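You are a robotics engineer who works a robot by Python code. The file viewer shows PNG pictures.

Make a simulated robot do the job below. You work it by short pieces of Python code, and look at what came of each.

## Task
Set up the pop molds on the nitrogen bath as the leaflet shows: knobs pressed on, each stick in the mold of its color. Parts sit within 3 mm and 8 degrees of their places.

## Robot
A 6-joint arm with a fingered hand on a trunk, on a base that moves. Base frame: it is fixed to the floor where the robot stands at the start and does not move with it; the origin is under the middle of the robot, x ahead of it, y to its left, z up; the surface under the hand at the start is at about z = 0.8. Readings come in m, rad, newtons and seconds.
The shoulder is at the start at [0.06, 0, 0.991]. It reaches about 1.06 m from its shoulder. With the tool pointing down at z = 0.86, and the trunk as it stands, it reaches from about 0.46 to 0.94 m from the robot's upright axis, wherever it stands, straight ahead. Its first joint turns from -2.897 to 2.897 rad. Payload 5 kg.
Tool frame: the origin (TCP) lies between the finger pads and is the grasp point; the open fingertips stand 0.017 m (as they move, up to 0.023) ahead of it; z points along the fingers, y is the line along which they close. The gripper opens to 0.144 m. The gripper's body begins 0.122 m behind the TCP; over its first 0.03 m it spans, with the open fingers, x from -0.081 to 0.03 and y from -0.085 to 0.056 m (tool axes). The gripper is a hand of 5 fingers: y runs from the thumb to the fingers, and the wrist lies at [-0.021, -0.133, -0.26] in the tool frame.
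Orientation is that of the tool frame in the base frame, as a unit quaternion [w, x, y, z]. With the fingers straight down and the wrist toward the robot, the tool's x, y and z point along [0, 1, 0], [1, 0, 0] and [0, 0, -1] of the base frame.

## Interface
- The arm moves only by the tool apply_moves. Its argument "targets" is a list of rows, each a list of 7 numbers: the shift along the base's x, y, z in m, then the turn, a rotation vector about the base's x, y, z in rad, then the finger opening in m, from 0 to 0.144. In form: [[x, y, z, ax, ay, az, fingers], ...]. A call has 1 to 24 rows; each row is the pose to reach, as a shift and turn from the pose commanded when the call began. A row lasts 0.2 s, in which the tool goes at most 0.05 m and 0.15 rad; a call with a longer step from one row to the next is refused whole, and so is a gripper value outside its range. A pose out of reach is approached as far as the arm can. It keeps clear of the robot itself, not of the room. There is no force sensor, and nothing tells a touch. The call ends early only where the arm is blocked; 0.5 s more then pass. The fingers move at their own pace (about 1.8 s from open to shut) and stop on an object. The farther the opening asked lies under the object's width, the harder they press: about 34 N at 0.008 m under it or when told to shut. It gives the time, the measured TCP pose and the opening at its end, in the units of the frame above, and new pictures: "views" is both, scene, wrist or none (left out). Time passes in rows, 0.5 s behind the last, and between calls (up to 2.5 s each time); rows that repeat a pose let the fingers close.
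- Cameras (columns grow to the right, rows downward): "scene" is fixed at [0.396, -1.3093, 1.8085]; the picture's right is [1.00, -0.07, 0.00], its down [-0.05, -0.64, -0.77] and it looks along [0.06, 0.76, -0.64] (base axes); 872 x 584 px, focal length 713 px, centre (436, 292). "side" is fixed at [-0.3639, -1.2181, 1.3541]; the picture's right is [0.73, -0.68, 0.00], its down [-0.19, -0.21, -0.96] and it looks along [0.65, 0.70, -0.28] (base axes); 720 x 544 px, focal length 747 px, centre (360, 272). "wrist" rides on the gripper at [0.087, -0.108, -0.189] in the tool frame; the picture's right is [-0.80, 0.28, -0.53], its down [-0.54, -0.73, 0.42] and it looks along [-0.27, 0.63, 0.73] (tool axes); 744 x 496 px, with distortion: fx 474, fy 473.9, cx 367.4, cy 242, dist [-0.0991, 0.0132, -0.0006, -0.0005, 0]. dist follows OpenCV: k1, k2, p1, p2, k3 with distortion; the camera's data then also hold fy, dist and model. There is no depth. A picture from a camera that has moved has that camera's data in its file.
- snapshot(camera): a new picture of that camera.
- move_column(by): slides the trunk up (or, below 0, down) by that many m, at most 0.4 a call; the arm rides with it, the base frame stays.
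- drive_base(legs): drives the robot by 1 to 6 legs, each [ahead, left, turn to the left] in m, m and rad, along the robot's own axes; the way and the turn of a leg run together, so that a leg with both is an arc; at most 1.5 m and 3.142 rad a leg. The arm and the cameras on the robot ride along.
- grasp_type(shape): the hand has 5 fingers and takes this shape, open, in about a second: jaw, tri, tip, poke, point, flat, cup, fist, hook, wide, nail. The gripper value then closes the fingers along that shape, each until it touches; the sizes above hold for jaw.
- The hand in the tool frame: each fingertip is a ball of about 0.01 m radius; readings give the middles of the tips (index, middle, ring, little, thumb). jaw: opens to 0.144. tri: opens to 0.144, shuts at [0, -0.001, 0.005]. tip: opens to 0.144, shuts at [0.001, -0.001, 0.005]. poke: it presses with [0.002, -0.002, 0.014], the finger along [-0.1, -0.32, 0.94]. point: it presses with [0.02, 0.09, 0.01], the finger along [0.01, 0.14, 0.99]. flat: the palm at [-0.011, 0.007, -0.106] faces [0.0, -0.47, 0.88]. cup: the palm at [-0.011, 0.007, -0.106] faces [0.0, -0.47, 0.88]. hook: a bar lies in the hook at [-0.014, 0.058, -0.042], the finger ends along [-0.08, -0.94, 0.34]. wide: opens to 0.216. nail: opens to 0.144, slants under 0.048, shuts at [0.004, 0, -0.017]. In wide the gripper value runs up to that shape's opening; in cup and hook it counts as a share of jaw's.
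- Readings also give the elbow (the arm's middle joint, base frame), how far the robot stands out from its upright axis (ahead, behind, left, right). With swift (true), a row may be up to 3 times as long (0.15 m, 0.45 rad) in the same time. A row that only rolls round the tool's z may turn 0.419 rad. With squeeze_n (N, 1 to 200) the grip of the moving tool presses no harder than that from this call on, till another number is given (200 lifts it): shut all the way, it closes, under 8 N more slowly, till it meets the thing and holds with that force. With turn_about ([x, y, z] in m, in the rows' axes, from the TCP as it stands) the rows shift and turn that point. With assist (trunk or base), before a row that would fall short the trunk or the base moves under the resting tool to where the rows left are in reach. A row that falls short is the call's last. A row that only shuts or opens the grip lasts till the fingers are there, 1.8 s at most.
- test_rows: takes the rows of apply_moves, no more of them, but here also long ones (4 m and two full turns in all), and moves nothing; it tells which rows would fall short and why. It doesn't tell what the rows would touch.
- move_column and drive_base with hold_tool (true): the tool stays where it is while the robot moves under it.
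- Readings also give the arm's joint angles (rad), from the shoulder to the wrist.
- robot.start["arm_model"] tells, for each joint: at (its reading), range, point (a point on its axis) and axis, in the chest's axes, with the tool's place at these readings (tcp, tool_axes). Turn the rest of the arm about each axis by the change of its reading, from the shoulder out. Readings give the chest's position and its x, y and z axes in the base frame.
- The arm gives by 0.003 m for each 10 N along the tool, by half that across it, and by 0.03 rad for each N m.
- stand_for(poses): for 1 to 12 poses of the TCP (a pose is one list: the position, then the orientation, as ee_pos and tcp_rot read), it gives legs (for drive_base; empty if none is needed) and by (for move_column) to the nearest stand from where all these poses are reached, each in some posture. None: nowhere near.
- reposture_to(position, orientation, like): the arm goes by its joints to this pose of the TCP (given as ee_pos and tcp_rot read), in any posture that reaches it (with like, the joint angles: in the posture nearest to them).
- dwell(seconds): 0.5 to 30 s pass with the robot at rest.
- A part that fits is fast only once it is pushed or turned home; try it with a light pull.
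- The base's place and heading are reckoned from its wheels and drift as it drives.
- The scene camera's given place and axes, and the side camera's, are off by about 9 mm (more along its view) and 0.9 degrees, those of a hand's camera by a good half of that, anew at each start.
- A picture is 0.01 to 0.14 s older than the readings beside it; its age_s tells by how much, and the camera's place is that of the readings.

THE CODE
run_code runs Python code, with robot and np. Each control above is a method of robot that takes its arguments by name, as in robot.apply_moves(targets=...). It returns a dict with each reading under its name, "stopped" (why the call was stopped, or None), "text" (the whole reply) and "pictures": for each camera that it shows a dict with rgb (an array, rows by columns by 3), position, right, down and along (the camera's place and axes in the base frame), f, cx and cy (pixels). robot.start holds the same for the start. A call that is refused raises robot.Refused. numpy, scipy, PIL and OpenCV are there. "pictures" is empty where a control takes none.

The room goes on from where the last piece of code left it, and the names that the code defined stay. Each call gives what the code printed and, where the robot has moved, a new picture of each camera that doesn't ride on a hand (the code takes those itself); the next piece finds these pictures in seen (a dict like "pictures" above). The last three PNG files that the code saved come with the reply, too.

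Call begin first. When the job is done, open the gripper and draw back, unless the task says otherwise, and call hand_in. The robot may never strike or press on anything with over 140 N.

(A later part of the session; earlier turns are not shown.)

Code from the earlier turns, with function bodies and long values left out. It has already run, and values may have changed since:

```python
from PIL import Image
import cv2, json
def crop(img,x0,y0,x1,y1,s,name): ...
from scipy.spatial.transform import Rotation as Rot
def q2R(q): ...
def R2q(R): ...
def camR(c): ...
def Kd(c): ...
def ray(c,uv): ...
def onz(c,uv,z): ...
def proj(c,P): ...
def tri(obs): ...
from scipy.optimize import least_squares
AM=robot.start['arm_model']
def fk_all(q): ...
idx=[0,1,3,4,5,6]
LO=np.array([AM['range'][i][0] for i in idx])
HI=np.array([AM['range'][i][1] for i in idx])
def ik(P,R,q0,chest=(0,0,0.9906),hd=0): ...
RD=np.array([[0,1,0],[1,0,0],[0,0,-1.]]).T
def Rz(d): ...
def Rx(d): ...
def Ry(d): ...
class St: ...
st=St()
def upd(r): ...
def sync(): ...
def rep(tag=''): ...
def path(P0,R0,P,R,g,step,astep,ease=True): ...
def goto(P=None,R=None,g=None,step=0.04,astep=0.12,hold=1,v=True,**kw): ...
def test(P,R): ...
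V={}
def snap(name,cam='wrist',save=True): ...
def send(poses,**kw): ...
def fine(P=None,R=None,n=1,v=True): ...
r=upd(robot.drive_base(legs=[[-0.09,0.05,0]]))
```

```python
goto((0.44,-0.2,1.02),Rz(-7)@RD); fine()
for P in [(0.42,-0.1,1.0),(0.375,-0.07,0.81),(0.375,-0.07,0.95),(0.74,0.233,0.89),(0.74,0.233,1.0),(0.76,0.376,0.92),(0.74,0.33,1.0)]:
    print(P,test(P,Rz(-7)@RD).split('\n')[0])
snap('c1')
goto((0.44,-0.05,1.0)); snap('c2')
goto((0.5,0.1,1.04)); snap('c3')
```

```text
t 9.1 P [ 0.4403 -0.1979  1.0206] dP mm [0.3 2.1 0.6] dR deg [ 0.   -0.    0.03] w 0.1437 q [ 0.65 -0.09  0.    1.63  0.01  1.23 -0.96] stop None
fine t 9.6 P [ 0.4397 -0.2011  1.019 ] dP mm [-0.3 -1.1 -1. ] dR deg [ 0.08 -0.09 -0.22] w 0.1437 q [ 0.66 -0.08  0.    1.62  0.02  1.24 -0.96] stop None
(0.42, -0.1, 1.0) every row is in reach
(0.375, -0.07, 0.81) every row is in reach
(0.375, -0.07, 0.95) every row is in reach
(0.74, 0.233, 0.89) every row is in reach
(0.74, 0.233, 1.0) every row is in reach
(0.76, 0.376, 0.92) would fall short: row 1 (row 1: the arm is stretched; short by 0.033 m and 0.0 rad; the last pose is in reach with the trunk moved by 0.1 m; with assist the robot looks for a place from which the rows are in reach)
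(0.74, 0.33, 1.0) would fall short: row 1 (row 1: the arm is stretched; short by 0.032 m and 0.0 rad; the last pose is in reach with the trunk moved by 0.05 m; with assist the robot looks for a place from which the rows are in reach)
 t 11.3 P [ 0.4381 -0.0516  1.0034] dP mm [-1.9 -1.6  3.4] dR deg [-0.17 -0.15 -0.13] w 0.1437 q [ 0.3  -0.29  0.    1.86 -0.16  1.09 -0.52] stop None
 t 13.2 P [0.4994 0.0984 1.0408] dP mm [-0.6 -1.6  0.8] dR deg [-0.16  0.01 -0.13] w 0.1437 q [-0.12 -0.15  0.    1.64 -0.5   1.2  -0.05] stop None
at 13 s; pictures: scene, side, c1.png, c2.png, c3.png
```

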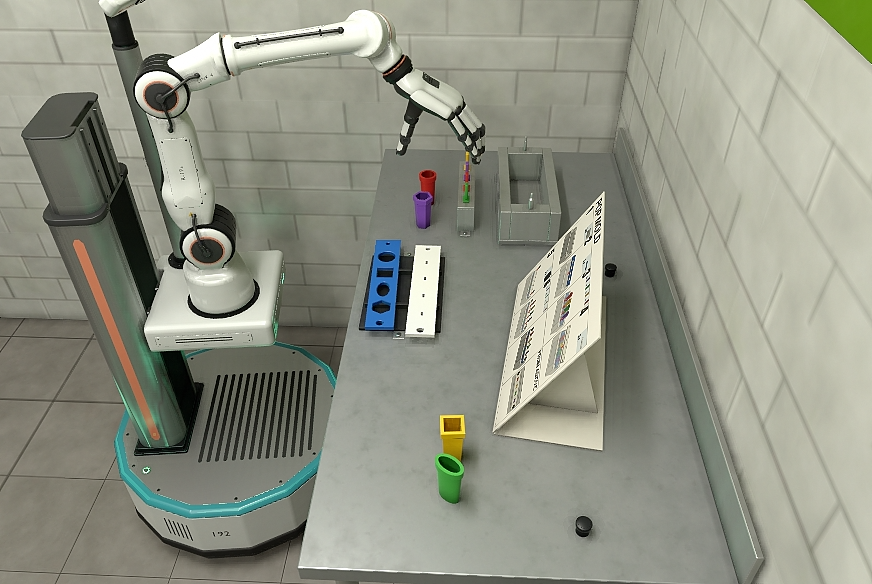

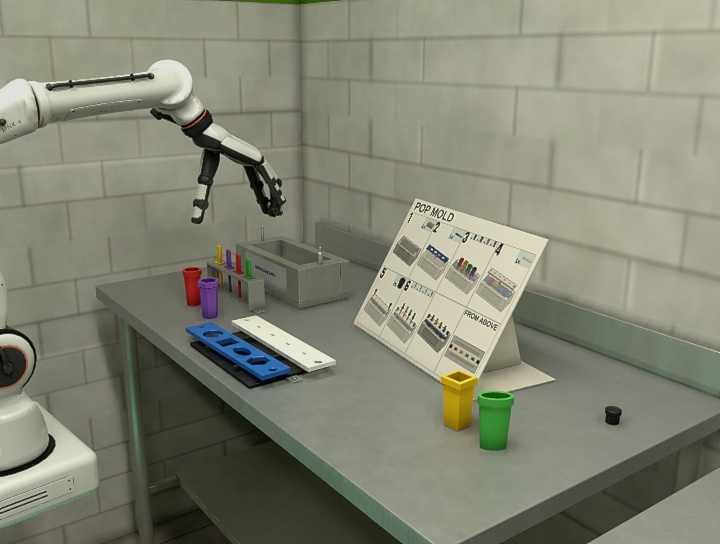

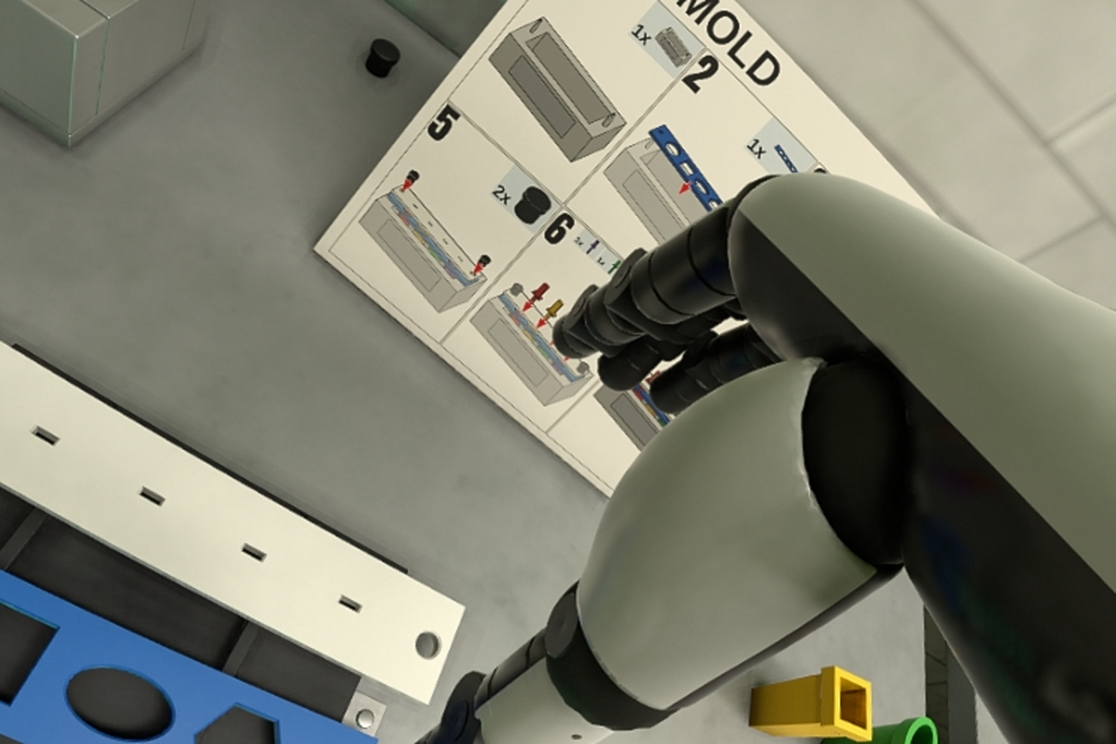

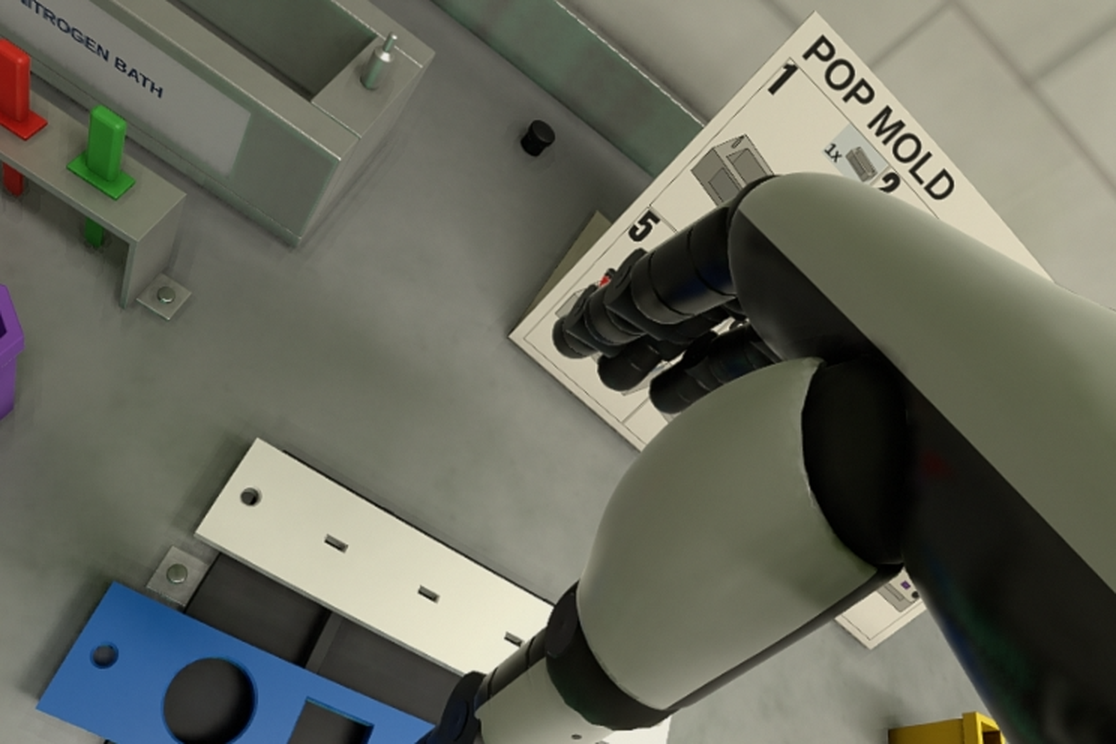

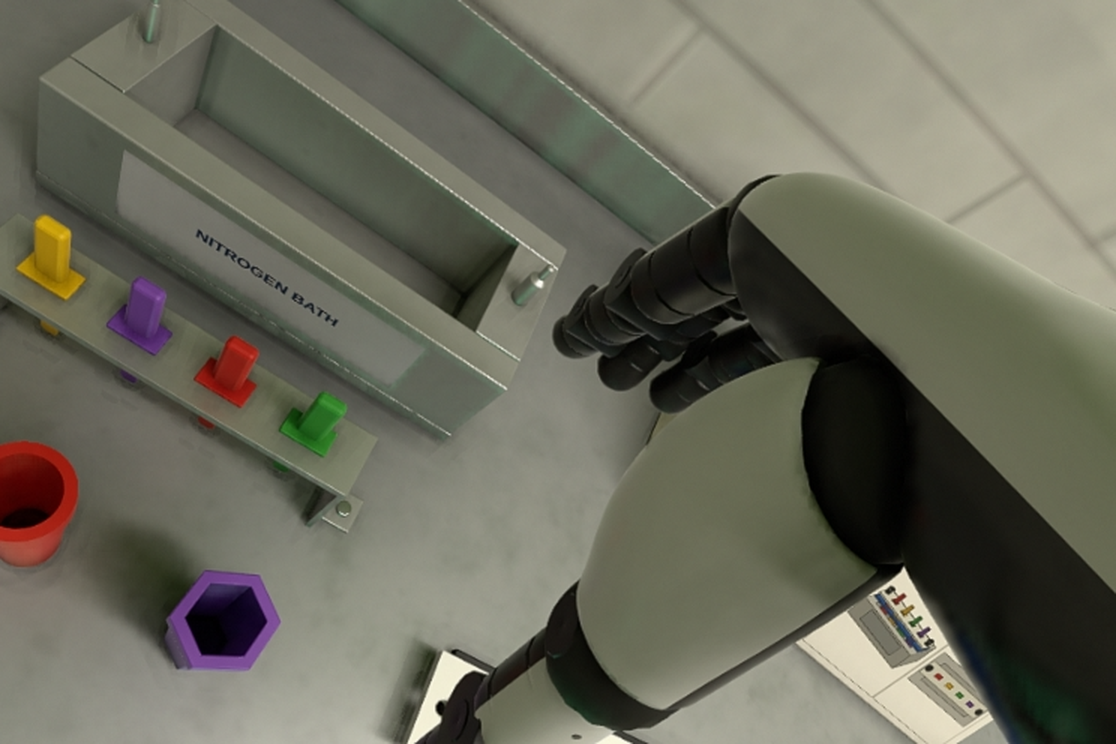

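```python
c=V['c1']
CP0=c['tR'].T@(c['position']-c['tP']); CR0=c['tR'].T@camR(c); print(CP0,CR0)
for n in ['c2','c3']:
    c=V[n]; print(c['tR'].T@(c['position']-c['tP']), Rot.from_matrix((c['tR'].T@camR(c))@CR0.T).as_rotvec())
def viewpose(T,R,d,uv=(220,220)):
    v=np.array([(uv[0]-367.4)/474,(uv[1]-242)/474,1]);v/=np.linalg.norm(v)
    return np.array(T)-R@(CP0+CR0@v*d)
cands=[]
for T,yaw,pit,rol,d in [((0.62,0.12,0.85),-7,20,0,0.38),((0.62,0.12,0.85),25,10,0,0.40),((0.62,0.12,0.85),-35,0,0,0.42),((0.62,0.12,0.85),0,0,20,0.42),((0.62,0.12,0.85),0,0,-20,0.40),((0.62,0.12,0.85),50,0,0,0.42),
   ((0.66,-0.1,0.85),10,-10,0,0.45),((0.66,-0.1,0.85),35,0,0,0.45),((0.66,-0.1,0.85),-30,0,0,0.45),((0.55,-0.05,0.82),0,10,15,0.42),((0.55,-0.05,0.82),0,10,-15,0.42),((0.45,-0.05,0.82),-10,20,0,0.42),((0.72,0.23,0.88),0,15,0,0.36),((0.72,0.23,0.88),30,15,0,0.36),((0.72,0.23,0.88),-30,10,0,0.36)]:
    R=Rz(yaw)@Ry(pit)@Rx(rol)@RD;P=viewpose(T,R,d);cands.append((P,R))
    t=test(P,R).split('\n'); print(P,t[0][:90],t[-1][50:])
```

```text
[ 0.0863 -0.1077 -0.1888] [[-0.7958 -0.5431 -0.2678]
 [ 0.2841 -0.7255  0.6268]
 [-0.5347  0.4227  0.7317]]
[ 0.0881 -0.1081 -0.1865] [ 0.0007 -0.001   0.0029]
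[ 0.0879 -0.1081 -0.1872] [0.0001 0.0002 0.0013]
[0.5603 0.0386 1.0059] every row is in reach me): [[0.635, 0.037, 0.973], [0.633, 0.012, 0.972], [0.633, -0.011, 0.977], [0.636, -0.033, 1.004], [0.482, 0.047, 1.032]]
[0.5816 0.0048 1.0133] every row is in reach me): [[0.649, 0.045, 0.994], [0.66, 0.023, 0.993], [0.672, 0.003, 0.999], [0.683, -0.016, 1.026], [0.507, -0.031, 1.025]]
[0.4698 0.1174 1.0131] every row is in reach me): [[0.541, 0.077, 1.008], [0.528, 0.056, 1.007], [0.515, 0.037, 1.013], [0.5, 0.021, 1.04], [0.402, 0.164, 1.01]]
[ 0.4985 -0.0187  0.9731] every row is in reach me): [[0.579, -0.01, 0.971], [0.58, -0.033, 0.962], [0.581, -0.056, 0.96], [0.578, -0.086, 0.978], [0.415, -0.019, 0.97]]
[0.5094 0.0872 1.0177] every row is in reach me): [[0.59, 0.093, 1.01], [0.591, 0.069, 1.018], [0.592, 0.049, 1.031], [0.589, 0.038, 1.064], [0.426, 0.085, 1.015]]
[ 0.6095 -0.0298  1.0131] every row is in reach me): [[0.655, 0.037, 1.008], [0.674, 0.022, 1.007], [0.693, 0.008, 1.013], [0.707, -0.009, 1.04], [0.556, -0.094, 1.01]]
[ 0.5094 -0.2163  1.0114] every row is in reach me): [[0.587, -0.195, 1.02], [0.593, -0.219, 1.02], [0.596, -0.242, 1.026], [0.593, -0.265, 1.052], [0.429, -0.231, 0.994]]
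[ 0.5977 -0.2515  1.0382] would fall short: row 1 (row 1: the arm is stretched; short by 0.017 m and 0.035 rad; the  me): [[0.659, -0.199, 1.033], [0.674, -0.219, 1.032], [0.688, -0.237, 1.038], [0.698, -0.257, 1.065], [0.529, -0.3, 1.035]]
[ 0.4964 -0.1076  1.0382] every row is in reach me): [[0.571, -0.141, 1.033], [0.559, -0.164, 1.032], [0.549, -0.184, 1.038], [0.535, -0.201, 1.065], [0.424, -0.067, 1.035]]
[ 0.4537 -0.1775  0.9738] every row is in reach me): [[0.533, -0.169, 0.957], [0.533, -0.192, 0.95], [0.533, -0.216, 0.949], [0.534, -0.244, 0.97], [0.371, -0.178, 0.985]]
[ 0.4617 -0.093   1.0188] every row is in reach me): [[0.54, -0.087, 0.998], [0.542, -0.111, 1.003], [0.545, -0.132, 1.014], [0.548, -0.146, 1.046], [0.379, -0.095, 1.03]]
[ 0.3772 -0.1268  1.0148] every row is in reach me): [[0.452, -0.132, 0.982], [0.448, -0.157, 0.981], [0.447, -0.18, 0.986], [0.45, -0.203, 1.013], [0.299, -0.114, 1.04]]
[0.6635 0.142  1.012 ] every row is in reach me): [[0.74, 0.15, 0.986], [0.741, 0.125, 0.985], [0.743, 0.102, 0.99], [0.748, 0.08, 1.017], [0.582, 0.141, 1.031]]
[0.715  0.1255 1.012 ] would fall short: row 1 (row 1: the arm is stretched; short by 0.041 m and 0.14 rad; the l me): [[0.777, 0.171, 0.986], [0.79, 0.149, 0.985], [0.804, 0.131, 0.99], [0.818, 0.114, 1.017], [0.645, 0.084, 1.031]]
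[0.6173 0.1877 1.0065] every row is in reach me): [[0.69, 0.155, 0.987], [0.678, 0.133, 0.986], [0.668, 0.112, 0.992], [0.659, 0.092, 1.019], [0.546, 0.228, 1.018]]
at 13 s; pictures: scene, side
```

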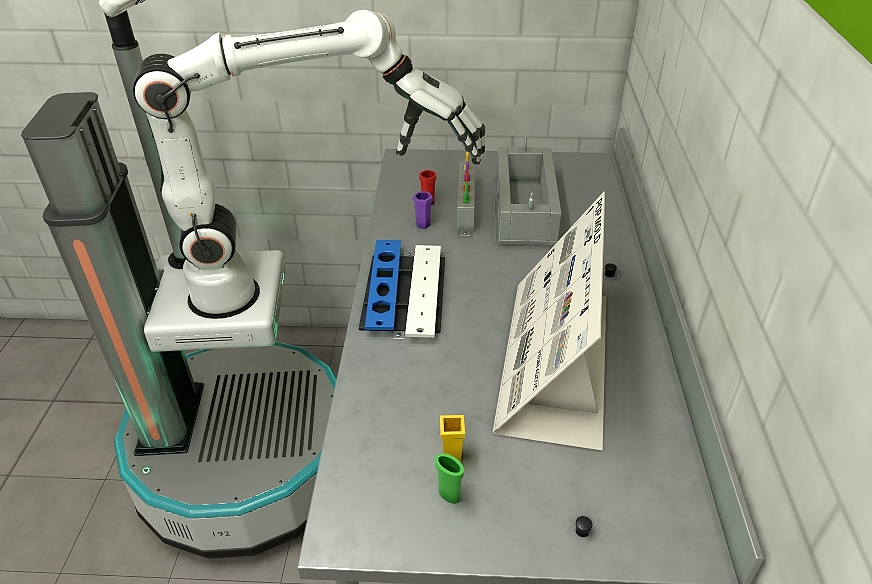

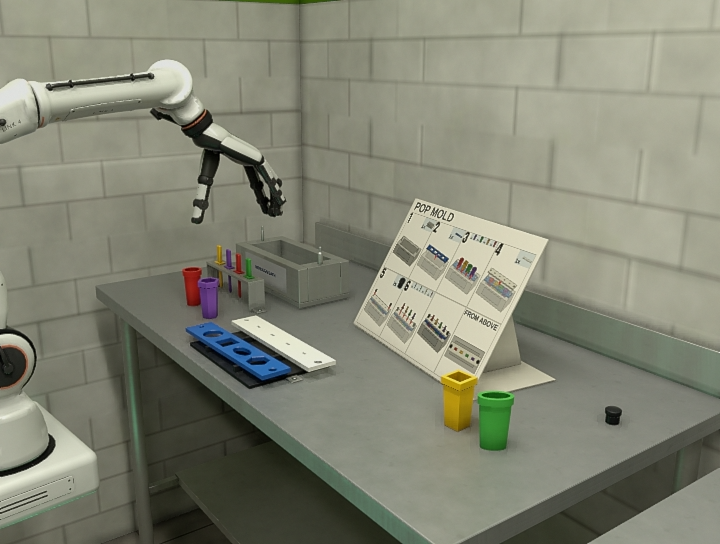

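```python
def rest(): return upd(robot.dwell(seconds=0.5))
for i in [0,1,5,3,4,2,14,12,10,8,6,9,11]:
    P,R=cands[i]
    goto(P,R,v=False); a=st.mP.copy(); rest(); c=snap('k%d'%i,save=False)
    print(i,((a-st.mP)*1000).round(1),((st.mP-P)*1000).round(1),c['tR'].T@(c['position']-c['tP']), Rot.from_matrix((c['tR'].T@camR(c))@CR0.T).as_rotvec(), st.last['chest position'])
def sheet(names,fn,cols=3,s=0.66):
    ims=[cv2.resize(V[n]['rgb'],None,fx=s,fy=s,interpolation=cv2.INTER_AREA) for n in names]
    while len(ims)%cols: ims.append(ims[0]*0)
    Image.fromarray(np.vstack([np.hstack(ims[i:i+cols]) for i in range(0,len(ims),cols)])).save(fn)
sheet(['k%d'%i for i in [0,1,5,3,4,2]],'a.png');sheet(['k%d'%i for i in [14,12,10,8,6,9,11]],'b.png')
```

```text
0 [ 0.1 -0.1 -0.1] [ 0.2 -0.   1.1] [ 0.0866 -0.1086 -0.1888] [ 0.0001 -0.0006 -0.0003] [-0.0861, 0.0485, 0.8734]
1 [ 0.1 -0.3  0.1] [ 0.4 -1.2 -0.1] [ 0.0866 -0.1074 -0.1874] [0.0013 0.002  0.0022] [-0.0861, 0.0483, 0.8734]
5 [0.  0.2 0.5] [-1.  -1.2 -1.1] [ 0.0882 -0.1067 -0.1888] [ 0.0015  0.0017 -0.0004] [-0.086, 0.0481, 0.8734]
3 [-0.1 -0.1  0.1] [-0.8 -0.8  0.8] [ 0.0873 -0.1091 -0.1878] [ 0.0011  0.0005 -0.0022] [-0.0854, 0.0504, 0.8742]
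4 [ 0.1 -0.1 -0.1] [ 0.7 -1.5  1.6] [ 0.089  -0.1103 -0.1868] [-0.001   0.0029 -0.001 ] [-0.0854, 0.0509, 0.8742]
2 [-0.1  0.1 -0.1] [ 0.1 -0.8 -1. ] [ 0.0865 -0.1094 -0.1894] [-0.      0.0027 -0.0026] [-0.0855, 0.0509, 0.8742]
14 [-0.1  0.   0.3] [0.9 0.4 1. ] [ 0.0873 -0.1071 -0.187 ] [-0.0013 -0.0007  0.0012] [-0.0871, 0.0496, 0.8735]
12 [ 0.1 -0.1 -0.1] [ 0.7 -1.7 -0.3] [ 0.0878 -0.1084 -0.1886] [-0.0001  0.0003 -0.0003] [-0.0868, 0.0494, 0.8735]
10 [ 0.4 -0.5  0. ] [-0.6 -1.4  0.5] [ 0.0865 -0.1089 -0.189 ] [0.0005 0.0006 0.0008] [-0.0858, 0.0503, 0.8737]
8 [0. 0. 0.] [-1.2 -1.3 -0. ] [ 0.0884 -0.1075 -0.1898] [ 0.0012 -0.0004  0.0005] [-0.0858, 0.0502, 0.8737]
6 [ 0.1 -0.1  0. ] [0.2 0.  1.6] [ 0.0873 -0.1106 -0.1877] [-0.0019  0.0002 -0.0005] [-0.0857, 0.0498, 0.8737]
9 [ 0.6 -0.4  0.8] [-0.1 -0.5 -1.4] [ 0.0875 -0.1079 -0.1884] [0.0007 0.0026 0.0016] [-0.0857, 0.0499, 0.8737]
11 [ 0.1 -0.1  0. ] [-0.9 -1.1 -1.6] [ 0.0876 -0.1089 -0.1888] [0.0021 0.002  0.0022] [-0.0859, 0.0501, 0.8737]
at 48 s; pictures: scene, side, a.png, b.png
```

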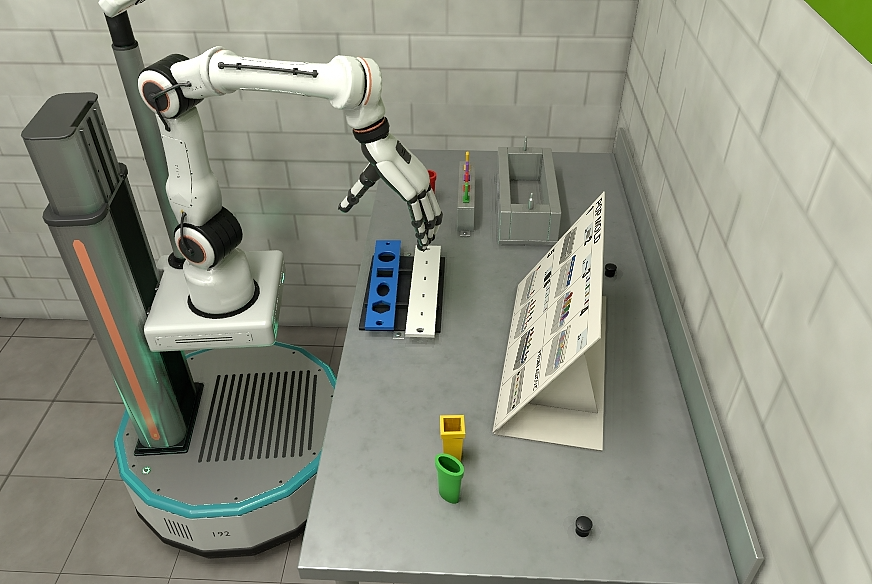

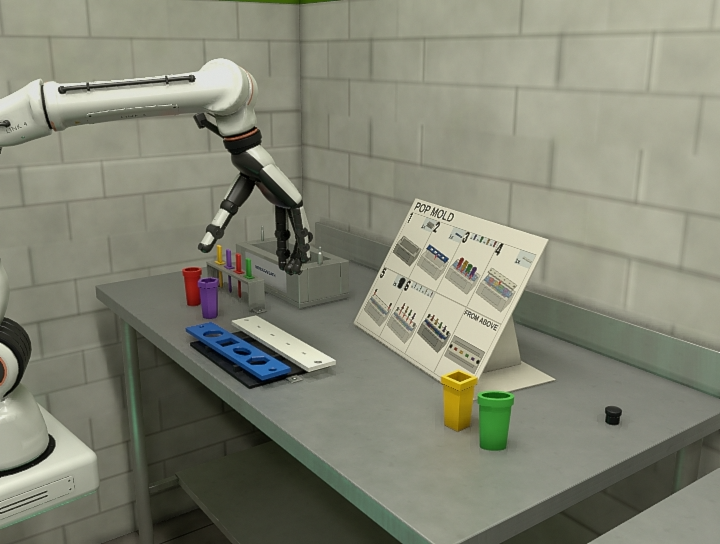

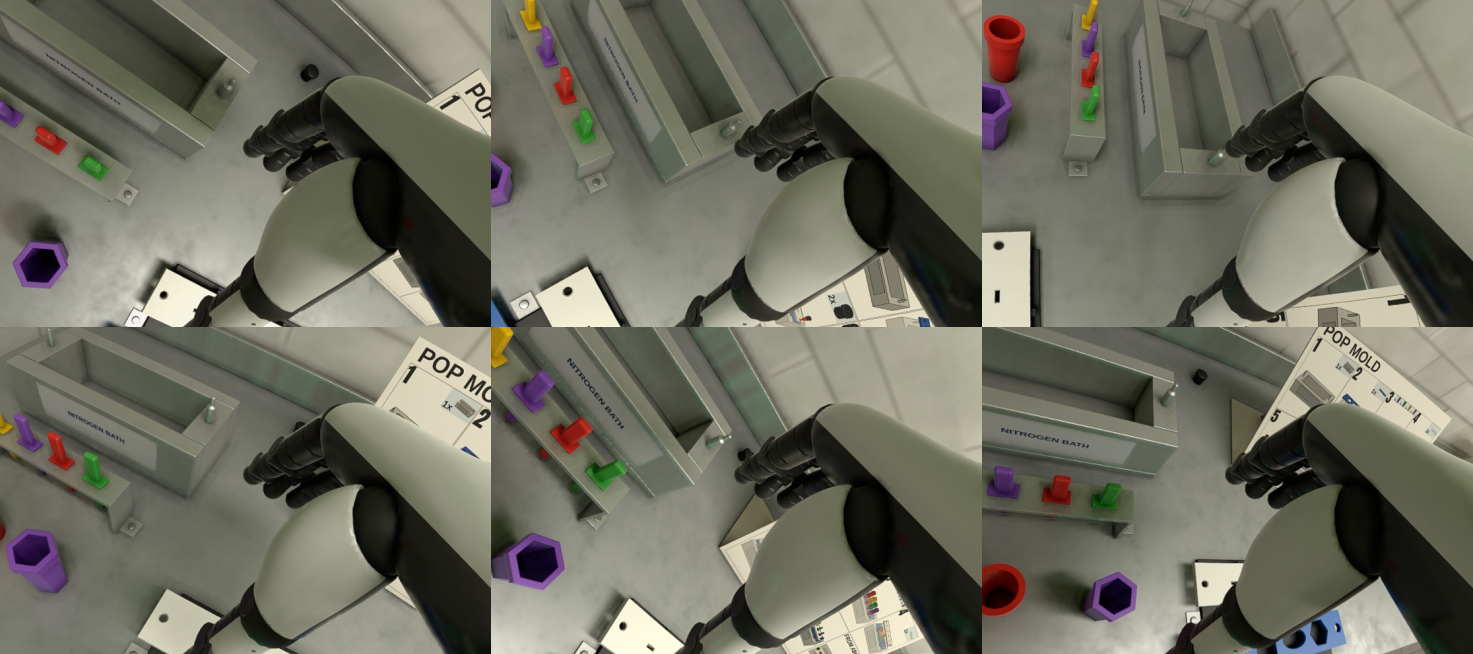

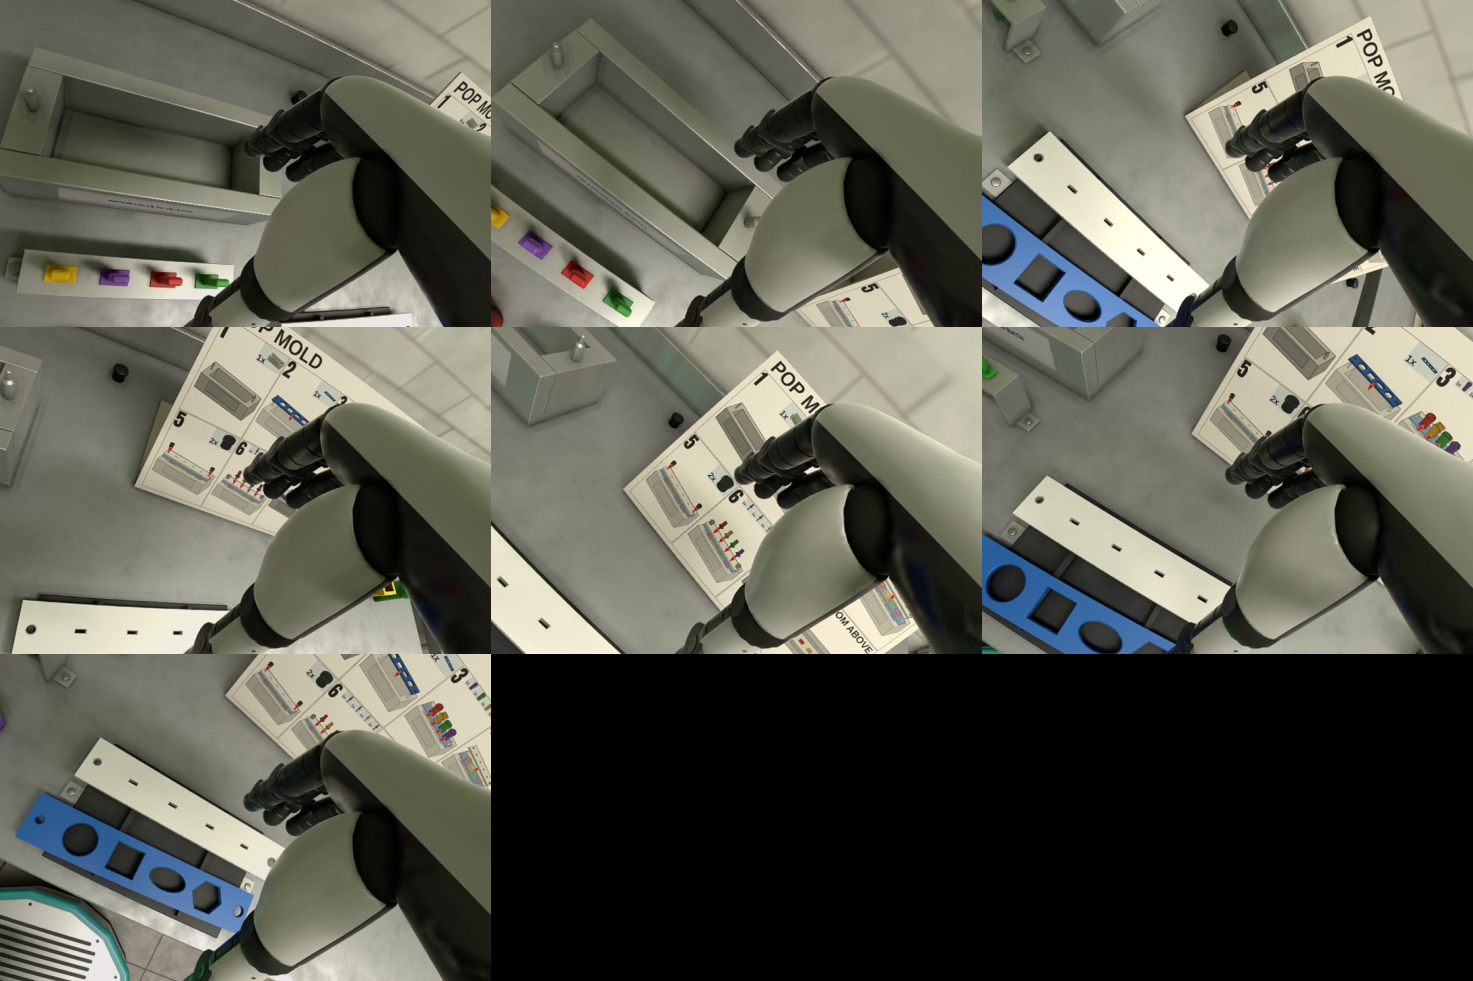

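```python
for i in [0,1,5,3,4,2,14,12,10,8,6,9,11]:
    V['k%d'%i]['cP'],V['k%d'%i]['cR']=cands[i]
names=['k%d'%i for i in [0,1,5,3,4,2,14,12,10,8,6,9,11]]
mask=np.full((496,744),255,np.uint8)
cv2.fillPoly(mask,[(np.array([(400,744),(455,660),(540,615),(570,560),(600,470),(645,420),(590,390),(540,350),(570,280),(640,235),(720,190),(780,160),(880,175),(1116,300),(1116,744)])/1.5).astype(np.int32)],0)
sift=cv2.SIFT_create(contrastThreshold=0.015,edgeThreshold=8,enable_precise_upscale=True)
F={}
for n in names:
    g=cv2.cvtColor(V[n]['rgb'],cv2.COLOR_RGB2GRAY)
    k,d=sift.detectAndCompute(g,mask); 
    d=np.sqrt(d/d.sum(1,keepdims=True))
    F[n]=(np.array([x.pt for x in k]),d.astype(np.float32),np.array([x.size for x in k]))
print({n:len(F[n][0]) for n in names})
K,DD=Kd(V['k0'])
def undist(uv): return cv2.undistortPointsIter(np.array(uv,float).reshape(-1,1,2),K,DD,None,None,(3,50,1e-9))[:,0]
def rays(c,uv):
    n=undist(uv);v=np.c_[n,np.ones(len(n))]@camR(c).T;return v/np.linalg.norm(v,axis=1,keepdims=True)
par={}
def find(a):
    while par.setdefault(a,a)!=a: a=par[a]
    return a
bf=cv2.BFMatcher()
for i,a in enumerate(names):
    for b in names[i+1:]:
        m=[x for x,y in bf.knnMatch(F[a][1],F[b][1],k=2) if x.distance<0.75*y.distance and F[a][2][x.queryIdx]<10]
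        if not m: continue
        ia=[x.queryIdx for x in m];ib=[x.trainIdx for x in m]
        va=rays(V[a],F[a][0][ia]);vb=rays(V[b],F[b][0][ib]);t=V[b]['position']-V[a]['position']
        nn=np.cross(t,va);nn/=np.linalg.norm(nn,axis=1,keepdims=True)
        ok=np.abs((nn*vb).sum(1))<0.02
        for x,y,o in zip(ia,ib,ok):
            if o: par[find((a,tuple(F[a][0][x].round(2))))]=find((b,tuple(F[b][0][y].round(2))))
T={}
for k in list(par): T.setdefault(find(k),[]).append(k)
tracks=[]
for t in T.values():
    if len(t)<2 or len(set(n for n,_ in t))<len(t): continue
    P,e=tri([(V[n],uv) for n,uv in t])
    if max(e)<0.006 and 0.77<P[2]<1.1 and 0.3<P[0]<1.0: tracks.append((P,t))
print(len(tracks),np.bincount([len(t) for _,t in tracks]))
print({n:sum(any(x==n for x,_ in t) for _,t in tracks) for n in names})
```

```text
{'k0': 291, 'k1': 265, 'k5': 269, 'k3': 387, 'k4': 412, 'k2': 493, 'k14': 275, 'k12': 219, 'k10': 284, 'k8': 387, 'k6': 397, 'k9': 381, 'k11': 532}
293 [  0   0 215  50  14   9   4   1]
{'k0': 28, 'k1': 29, 'k5': 32, 'k3': 59, 'k4': 41, 'k2': 94, 'k14': 24, 'k12': 10, 'k10': 52, 'k8': 88, 'k6': 79, 'k9': 85, 'k11': 91}
at 48 s; pictures: none, as the robot has not moved
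```

```python
from scipy.sparse import lil_matrix
CPn=np.mean([V[n]['tR'].T@(V[n]['position']-V[n]['tP']) for n in names],0)
CRn=Rot.from_matrix([V[n]['tR'].T@camR(V[n]) for n in names]).mean().as_matrix()
def prior(n,src):
    c=V[n]
    if src=='tcp': return c['tP'],c['tR']
    if src=='cmd': return c['cP'],c['cR']
    if src=='cam':
        R=camR(c)@CRn.T; return c['position']-R@CPn,R
def BA(names,tracks,src,sp=0.0007,sr=0.0012,verbose=True):
    nv=len(names);ni={n:i for i,n in enumerate(names)}
    vi=np.array([ni[n] for _,t in tracks for n,_ in t]);pi=np.array([j for j,(_,t) in enumerate(tracks) for _ in t])
    ob=undist([uv for _,t in tracks for _,uv in t])
    P0=np.array([prior(n,src)[0] for n in names]);R0=np.array([prior(n,src)[1] for n in names])
    x0=np.r_[np.zeros(6+6*nv),np.array([p for p,_ in tracks]).ravel()]
    def un(x):
        cp=CPn+x[:3];cr=Rot.from_rotvec(x[3:6]).as_matrix()@CRn
        d=x[6:6+6*nv].reshape(nv,6);P=P0+d[:,:3];R=Rot.from_rotvec(d[:,3:]).as_matrix()@R0
        return cp,cr,d,P+R@cp,R@cr,x[6+6*nv:].reshape(-1,3)
    def f(x):
        cp,cr,d,C,Rc,X=un(x)
        Y=np.einsum('nij,ni->nj',Rc[vi],X[pi]-C[vi]);e=(Y[:,:2]/Y[:,2:]-ob)*474/0.4
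        nr=np.linalg.norm(e,axis=1,keepdims=True)+1e-9
        e=e*np.sqrt(4*np.log1p(nr**2/4))/nr
        return np.r_[e.ravel(),(d/np.r_[[sp]*3,[sr]*3]).ravel(),x[:3]/0.006,x[3:6]/0.01]
    x=x0.copy()
    lam=1e-3;c0=(f(x)**2).sum()
    for it in range(30):
        r0=f(x);J=np.zeros((len(r0),len(x)))
        for k in range(6+6*nv):
            y=x.copy();y[k]+=1e-7;J[:,k]=(f(y)-r0)/1e-7
        for k in range(3):
            y=x.copy();y[6+6*nv+k::3]+=1e-7;dd=(f(y)-r0)/1e-7
            rows=np.arange(2*len(pi));J[rows,6+6*nv+3*np.repeat(pi,2)+k]=dd[:2*len(pi)]
        H=J.T@J;g=J.T@r0
        while True:
            dx=-np.linalg.solve(H+lam*np.diag(np.diag(H))*1e-2,g);c1=(f(x+dx)**2).sum()
            if c1<=c0 or lam>1e6: break
            lam*=10
        x=x+dx;lam/=10
        if c0-c1<1e-2: break
        c0=c1
    cp,cr,d,C,Rc,X=un(x);cov=np.linalg.inv(H+1e-3*np.eye(len(H)))
    if verbose:
        print(src,'cost',round(c1,1),'it',it,'dcam mm',(x[:3]*1000).round(1),'deg',np.degrees(x[3:6]).round(2),'sd',(np.sqrt(np.diag(cov)[:3])*1000).round(1),np.degrees(np.sqrt(np.diag(cov)[3:6])).round(2))
        print(' pose rms mm',(d[:,:3].std(0)*1000).round(2),'mrad',(d[:,3:].std(0)*1000).round(2),'med px',np.median(np.linalg.norm(f(x)[:2*len(pi)].reshape(-1,2),axis=1))*0.4)
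    return cp,cr,d,C,Rc,X
res={s:BA(names,tracks,s) for s in ['tcp','cmd','cam']}
```

```text
tcp cost 1058.9 it 29 dcam mm [ 0.5 -2.  -6.1] deg [-0.23 -0.34 -0.1 ] sd [0.7 0.7 1.1] [0.08 0.08 0.08]
 pose rms mm [0.44 0.48 0.34] mrad [0.62 0.66 0.87] med px 0.16034962881581669
Traceback (most recent call last):
  File "code10", line 49, in <module>
    res={s:BA(names,tracks,s) for s in ['tcp','cmd','cam']}
           ~~^^^^^^^^^^^^^^^^
  File "code10", line 38, in BA
    dx=-np.linalg.solve(H+lam*np.diag(np.diag(H))*1e-2,g);c1=(f(x+dx)**2).sum()
        ~~~~~~~~~~~~~~~^^^^^^^^^^^^^^^^^^^^^^^^^^^^^^^^^^
numpy.linalg.LinAlgError: Singular matrix
at 48 s; pictures: none, as the robot has not moved
```

```python
cp,cr,d,C,Rc,X=BA(names,tracks,'tcp',verbose=False)
ni={n:i for i,n in enumerate(names)}
tr2=[]
for (P,t),x in zip(tracks,X):
    es=[];vs=[]
    for n,uv in t:
        Y=Rc[ni[n]].T@(x-C[ni[n]]);es.append(np.linalg.norm(Y[:2]/Y[2]-undist([uv])[0])*474);v=x-C[ni[n]];vs.append(v/np.linalg.norm(v))
    vs=np.array(vs)
    if max(es)<0.9 and (vs@vs.T).min()<np.cos(0.08) and 0.77<x[2]<1.1: tr2.append((x,t))
print(len(tr2))
res={s:BA(names,tr2,s) for s in ['tcp','cmd','cam']}
```

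```text
221
tcp cost 278.6 it 29 dcam mm [-0.1 -0.1 -2.6] deg [-0.07 -0.07 -0.01] sd [0.8 0.8 1.1] [0.08 0.08 0.09]
 pose rms mm [0.57 0.56 0.51] mrad [0.9  0.72 1.01] med px 0.14293741223593076
cmd cost 350.8 it 29 dcam mm [-0.4 -0.1 -2.1] deg [-0.07 -0.11  0.02] sd [0.8 0.8 1.1] [0.08 0.08 0.09]
 pose rms mm [0.59 0.48 0.62] mrad [1.   0.96 1.05] med px 0.1704822604810081
cam cost 260.8 it 29 dcam mm [-0.2 -0.3 -3.8] deg [-0.07 -0.12 -0.02] sd [0.8 0.8 1.1] [0.08 0.08 0.09]
 pose rms mm [0.56 0.62 0.81] mrad [0.48 0.62 1.36] med px 0.12716114514257745
at 48 s; pictures: none, as the robot has not moved
```

```python
def BA(names,tracks,src,sp=0.0007,sr=0.0012,verbose=True,spx=0.3):
    nv=len(names);ni={n:i for i,n in enumerate(names)}
    vi=np.array([ni[n] for _,t in tracks for n,_ in t]);pi=np.array([j for j,(_,t) in enumerate(tracks) for _ in t])
    ob=undist([uv for _,t in tracks for _,uv in t])
    P0=np.array([prior(n,src)[0] for n in names]);R0=np.array([prior(n,src)[1] for n in names])
    x=np.r_[np.zeros(6+6*nv),np.array([p for p,_ in tracks]).ravel()];m=2*len(pi)
    def un(x):
        cp=CPn+x[:3];cr=Rot.from_rotvec(x[3:6]).as_matrix()@CRn
        d=x[6:6+6*nv].reshape(nv,6);P=P0+d[:,:3];R=Rot.from_rotvec(d[:,3:]).as_matrix()@R0
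        return cp,cr,d,P+R@cp,R@cr,x[6+6*nv:].reshape(-1,3)
    def f(x):
        cp,cr,d,C,Rc,X=un(x)
        Y=np.einsum('nij,ni->nj',Rc[vi],X[pi]-C[vi]);e=(Y[:,:2]/Y[:,2:]-ob)*474/spx
        return np.r_[e.ravel(),(d/np.r_[[sp]*3,[sr]*3]).ravel(),x[:3]/0.006,x[3:6]/0.01]
    for it in range(25):
        r0=f(x);J=np.zeros((len(r0),len(x)))
        for k in range(6+6*nv):
            y=x.copy();y[k]+=1e-7;J[:,k]=(f(y)-r0)/1e-7
        for k in range(3):
            y=x.copy();y[6+6*nv+k::3]+=1e-7;dd=(f(y)-r0)/1e-7
            J[np.arange(m),6+6*nv+3*np.repeat(pi,2)+k]=dd[:m]
        nr=np.linalg.norm(r0[:m].reshape(-1,2),axis=1);w=np.ones(len(r0))
        if it>2: w[:m]=np.repeat(1/(1+nr**2/4),2)
        H=J.T@(J*w[:,None]);dx=-np.linalg.solve(H+1e-2*np.eye(len(H)),J.T@(w*r0));x=x+dx
        if it>4 and np.abs(dx[:6+6*nv]).max()<1e-5: break
    cp,cr,d,C,Rc,X=un(x);cov=np.linalg.inv(H+1e-3*np.eye(len(H)));r0=f(x)
    if verbose:
        print(src,'cost img',round((w[:m]*r0[:m]**2).sum(),1),'prior',round((r0[m:]**2).sum(),1),'it',it,'dcam mm',(x[:3]*1000).round(1),'deg',np.degrees(x[3:6]).round(2),'sd',(np.sqrt(np.diag(cov)[:3])*1000).round(1),np.degrees(np.sqrt(np.diag(cov)[3:6])).round(2))
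        print(' pose rms mm',(d[:,:3].std(0)*1000).round(2),'mrad',(d[:,3:].std(0)*1000).round(2),'med px',np.median(nr)*spx)
    return cp,cr,d,C,Rc,X
res={s:BA(names,tr2,s) for s in ['tcp','cmd','cam']}
for s in res: print(s,res[s][0]); print((res[s][2]*1000).round(1))
```

```text
tcp cost img 207.4 prior 28.5 it 15 dcam mm [ 0.8 -2.2 -5.8] deg [-0.21 -0.38 -0.09] sd [0.7 0.7 1.1] [0.07 0.07 0.08]
 pose rms mm [0.44 0.4  0.43] mrad [0.56 0.58 0.86] med px 0.12408166178189141
cmd cost img 214.8 prior 45.9 it 12 dcam mm [ 1.2 -0.6 -4.3] deg [-0.04 -0.52 -0.13] sd [0.7 0.7 1.1] [0.07 0.07 0.08]
 pose rms mm [0.4  0.43 0.62] mrad [1.1  0.82 0.93] med px 0.12668796021631257
cam cost img 200.8 prior 37.7 it 12 dcam mm [ 2.  -2.5 -5.7] deg [-0.16 -0.5   0.01] sd [0.7 0.7 1.1] [0.07 0.07 0.08]
 pose rms mm [0.39 0.47 0.64] mrad [0.66 0.46 1.  ] med px 0.1186959071677546
tcp [ 0.0883 -0.1107 -0.1941]
[[ 0.4 -0.7  0.1 -0.2 -0.7  0.1]
 [-0.1  0.1  0.2 -1.3 -0.6 -0.6]
 [ 0.5  0.5 -0.2 -0.   0.2 -0.8]
 [ 0.2 -0.1 -0.9  0.6  0.1  0.7]
 [-0.3  0.4 -0.8 -0.   1.   0.5]
 [ 0.2  0.   0.6  0.8 -0.3  0.2]
 [-0.3 -0.2  0.2 -0.9  0.4 -1.2]
 [-0.4  0.1  0.   0.1  0.3  0.4]
 [ 0.3 -0.6  0.1  0.2  0.1  2. ]
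 [ 0.6  0.1  0.1 -0.1  0.5  0.1]
 [-0.9 -0.6 -0.   0.2 -1.4 -0.5]
 [ 0.4  0.5  0.7  0.4  0.2  0.3]
 [-0.5  0.4  0.   0.5 -0.  -1.4]]
cmd [ 0.0886 -0.1091 -0.1926]
[[ 0.4  0.   0.6  0.5 -0.4  0. ]
 [-0.2 -0.3 -0.2 -2.1 -0.4  0.1]
 [-0.5  0.1 -0.9 -0.6  0.8 -1.2]
 [-0.6 -0.5 -0.3  1.2 -0.6 -0.1]
 [ 0.1 -0.3  0.7 -0.5 -0.3  1. ]
 [-0.1  0.2 -0.4 -1.3  0.2  0.5]
 [ 0.4  0.6 -0.2 -0.1  1.6  1.1]
 [ 0.4 -0.6  0.1 -0.3 -0.5 -0.3]
 [ 0.3 -0.4  0.6  2.3 -0.9 -0.2]
 [ 0.1  0.4  0.3  0.   1.1  0.6]
 [-0.5  0.3  1.2  0.9 -1.4 -0.6]
 [ 0.7  0.8 -0.4  0.8  0.7  1.6]
 [-0.4 -0.3 -1.  -0.7  0.4 -2. ]]
cam [ 0.0895 -0.1111 -0.194 ]
[[ 0.4  0.3 -0.9  0.8 -0.4 -0.5]
 [-0.7  0.9  0.7 -1.5 -0.4  0.3]
 [ 0.2 -0.6 -0.6 -0.5  0.1 -1.2]
 [ 0.6 -0.4 -0.7  1.2 -0.6 -1.5]
 [-0.  -0.8  0.5 -0.6  0.   0.6]
 [ 0.1  0.  -0.   0.6 -0.4 -1. ]
 [-0.6  0.1  0.2 -0.2  1.1 -0.4]
 [-0.   0.4 -0.1  0.1  0.1  0.3]
 [ 0.6  0.6 -0.7  0.4  0.4  2.5]
 [-0.4 -0.2 -0.6  0.1  0.5  0.1]
 [ 0.  -0.4  0.7  0.  -0.2 -0.1]
 [-0.3 -0.1  1.2 -0.2  0.1  0.9]
 [ 0.1  0.3  0.2  0.3 -0.6 -0.5]]
at 48 s; pictures: none, as the robot has not moved
```

```python
_prior=prior
def prior(n,src):
    if src!='mix': return _prior(n,src)
    a=_prior(n,'tcp');b=_prior(n,'cam');return (a[0]+b[0])/2,Rot.from_matrix([a[1],b[1]]).mean().as_matrix()
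CP,CR,d,C,Rc,X=BA(names,tr2,'mix',sp=0.0005,sr=0.001)
def setcam(c,pos,R):
    c['position']=np.array(pos);c['right'],c['down'],c['along']=R.T
for i,n in enumerate(names):
    c=V[n];c['raw']=(c['position'].copy(),camR(c));setcam(c,C[i],Rc[i])
def fixcam(c):
    c['raw']=(np.array(c['position']),camR(c))
    R=camR(c)@CRn.T;P=c['position']-R@CPn
    c['mP']=(P+c['tP'])/2;c['mR']=Rot.from_matrix([R,c['tR']]).mean().as_matrix()
    setcam(c,c['mP']+c['mR']@CP,c['mR']@CR)
for n in ['c1','c2','c3']: fixcam(V[n])
def snap(name,save=True,wait=True):
    if wait: rest()
    c=dict(robot.snapshot(camera='wrist')['pictures']['wrist']); c['tP']=st.mP.copy(); c['tR']=st.mR.copy(); c['tips']=np.array(st.last['fingertips']); c['cP']=st.P.copy();c['cR']=st.R.copy(); fixcam(c); V[name]=c
    if save: Image.fromarray(c['rgb']).resize((1116,744),Image.LANCZOS).save(name+'.png')
    return c
def rect(c,ctr,z,w,h,s=3,yaw=0,grid=0.01):
    # top view: picture right = -y', up = +x' ; s px per mm
    W,H=int(w*1000*s),int(h*1000*s)
    u,v=np.meshgrid(np.arange(W),np.arange(H));Rr=Rz(yaw)
    L=np.stack([-(v-H/2)/s/1000,-(u-W/2)/s/1000,0*u],-1).reshape(-1,3)
    P=L@Rr.T+np.array([ctr[0],ctr[1],z])
    uv=fproj(c,P).reshape(H,W,2).astype(np.float32)
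    im=cv2.remap(c['rgb'],uv[...,0],uv[...,1],cv2.INTER_CUBIC)
    if grid:
        for k in range(-40,41):
            a=int(round(W/2+k*grid*1000*s));b=int(round(H/2+k*grid*1000*s));l=14 if k%5==0 else 6
            cv2.line(im,(a,0),(a,l),(255,0,0),1);cv2.line(im,(0,b),(l,b),(255,0,0),1)
        cv2.drawMarker(im,(W//2,H//2),(255,0,0),cv2.MARKER_CROSS,10,1)
    return im
def fproj(c,P):
    Y=(np.atleast_2d(P)-c['position'])@camR(c);x=Y[:,0]/Y[:,2];y=Y[:,1]/Y[:,2]
    k1,k2,p1,p2,k3=c.get('dist',np.zeros(5));r2=np.minimum(x*x+y*y,2.0);f=1+k1*r2+k2*r2*r2
    xd=x*f+2*p1*x*y+p2*(r2+2*x*x);yd=y*f+p1*(r2+2*y*y)+2*p2*x*y
    return np.c_[xd*c['f']+c['cx'],yd*c.get('fy',c['f'])+c['cy']]
def sv(im,fn): Image.fromarray(im).save(fn)
s=1/0.66
print('white hole far',tri([(V['k11'],(97*s,(762-654)*s)),(V['k9'],((1039-982)*s,(499-327)*s)),(V['k10'],((1038-982)*s,157*s)),(V['k8'],(31*s,(629-327)*s)),(V['k5'],((998-982)*s,245*s))]))
print('post near',tri([(V['k3'],(213*s,(399-327)*s)),(V['k4'],((730-491)*s,(437-327)*s)),(V['k2'],((1175-982)*s,(383-327)*s)),(V['k6'],((582-491)*s,(336-327)*s))]))
sv(np.vstack([rect(V[n],(0.42,-0.085),0.812,0.38,0.2,3,-7) for n in ['k11','k9']]),'a.png')
sv(np.vstack([rect(V[n],(0.735,0.235),0.88,0.38,0.18,3,-7) for n in ['k12','k14']]),'b.png')
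```

```text
mix cost img 207.8 prior 30.0 it 10 dcam mm [ 1.3 -2.4 -5.9] deg [-0.19 -0.42 -0.05] sd [0.6 0.6 0.8] [0.07 0.06 0.06]
 pose rms mm [0.3  0.25 0.38] mrad [0.48 0.4  0.77] med px 0.12104178192943413
white hole far (array([0.4674, 0.0224, 0.8281]), [0.0009, 0.0006, 0.0002, 0.0003, 0.0003])
post near (array([0.7105, 0.0721, 0.9328]), [0.0013, 0.0019, 0.0028, 0.0008])
at 48 s; pictures: a.png, b.png
```

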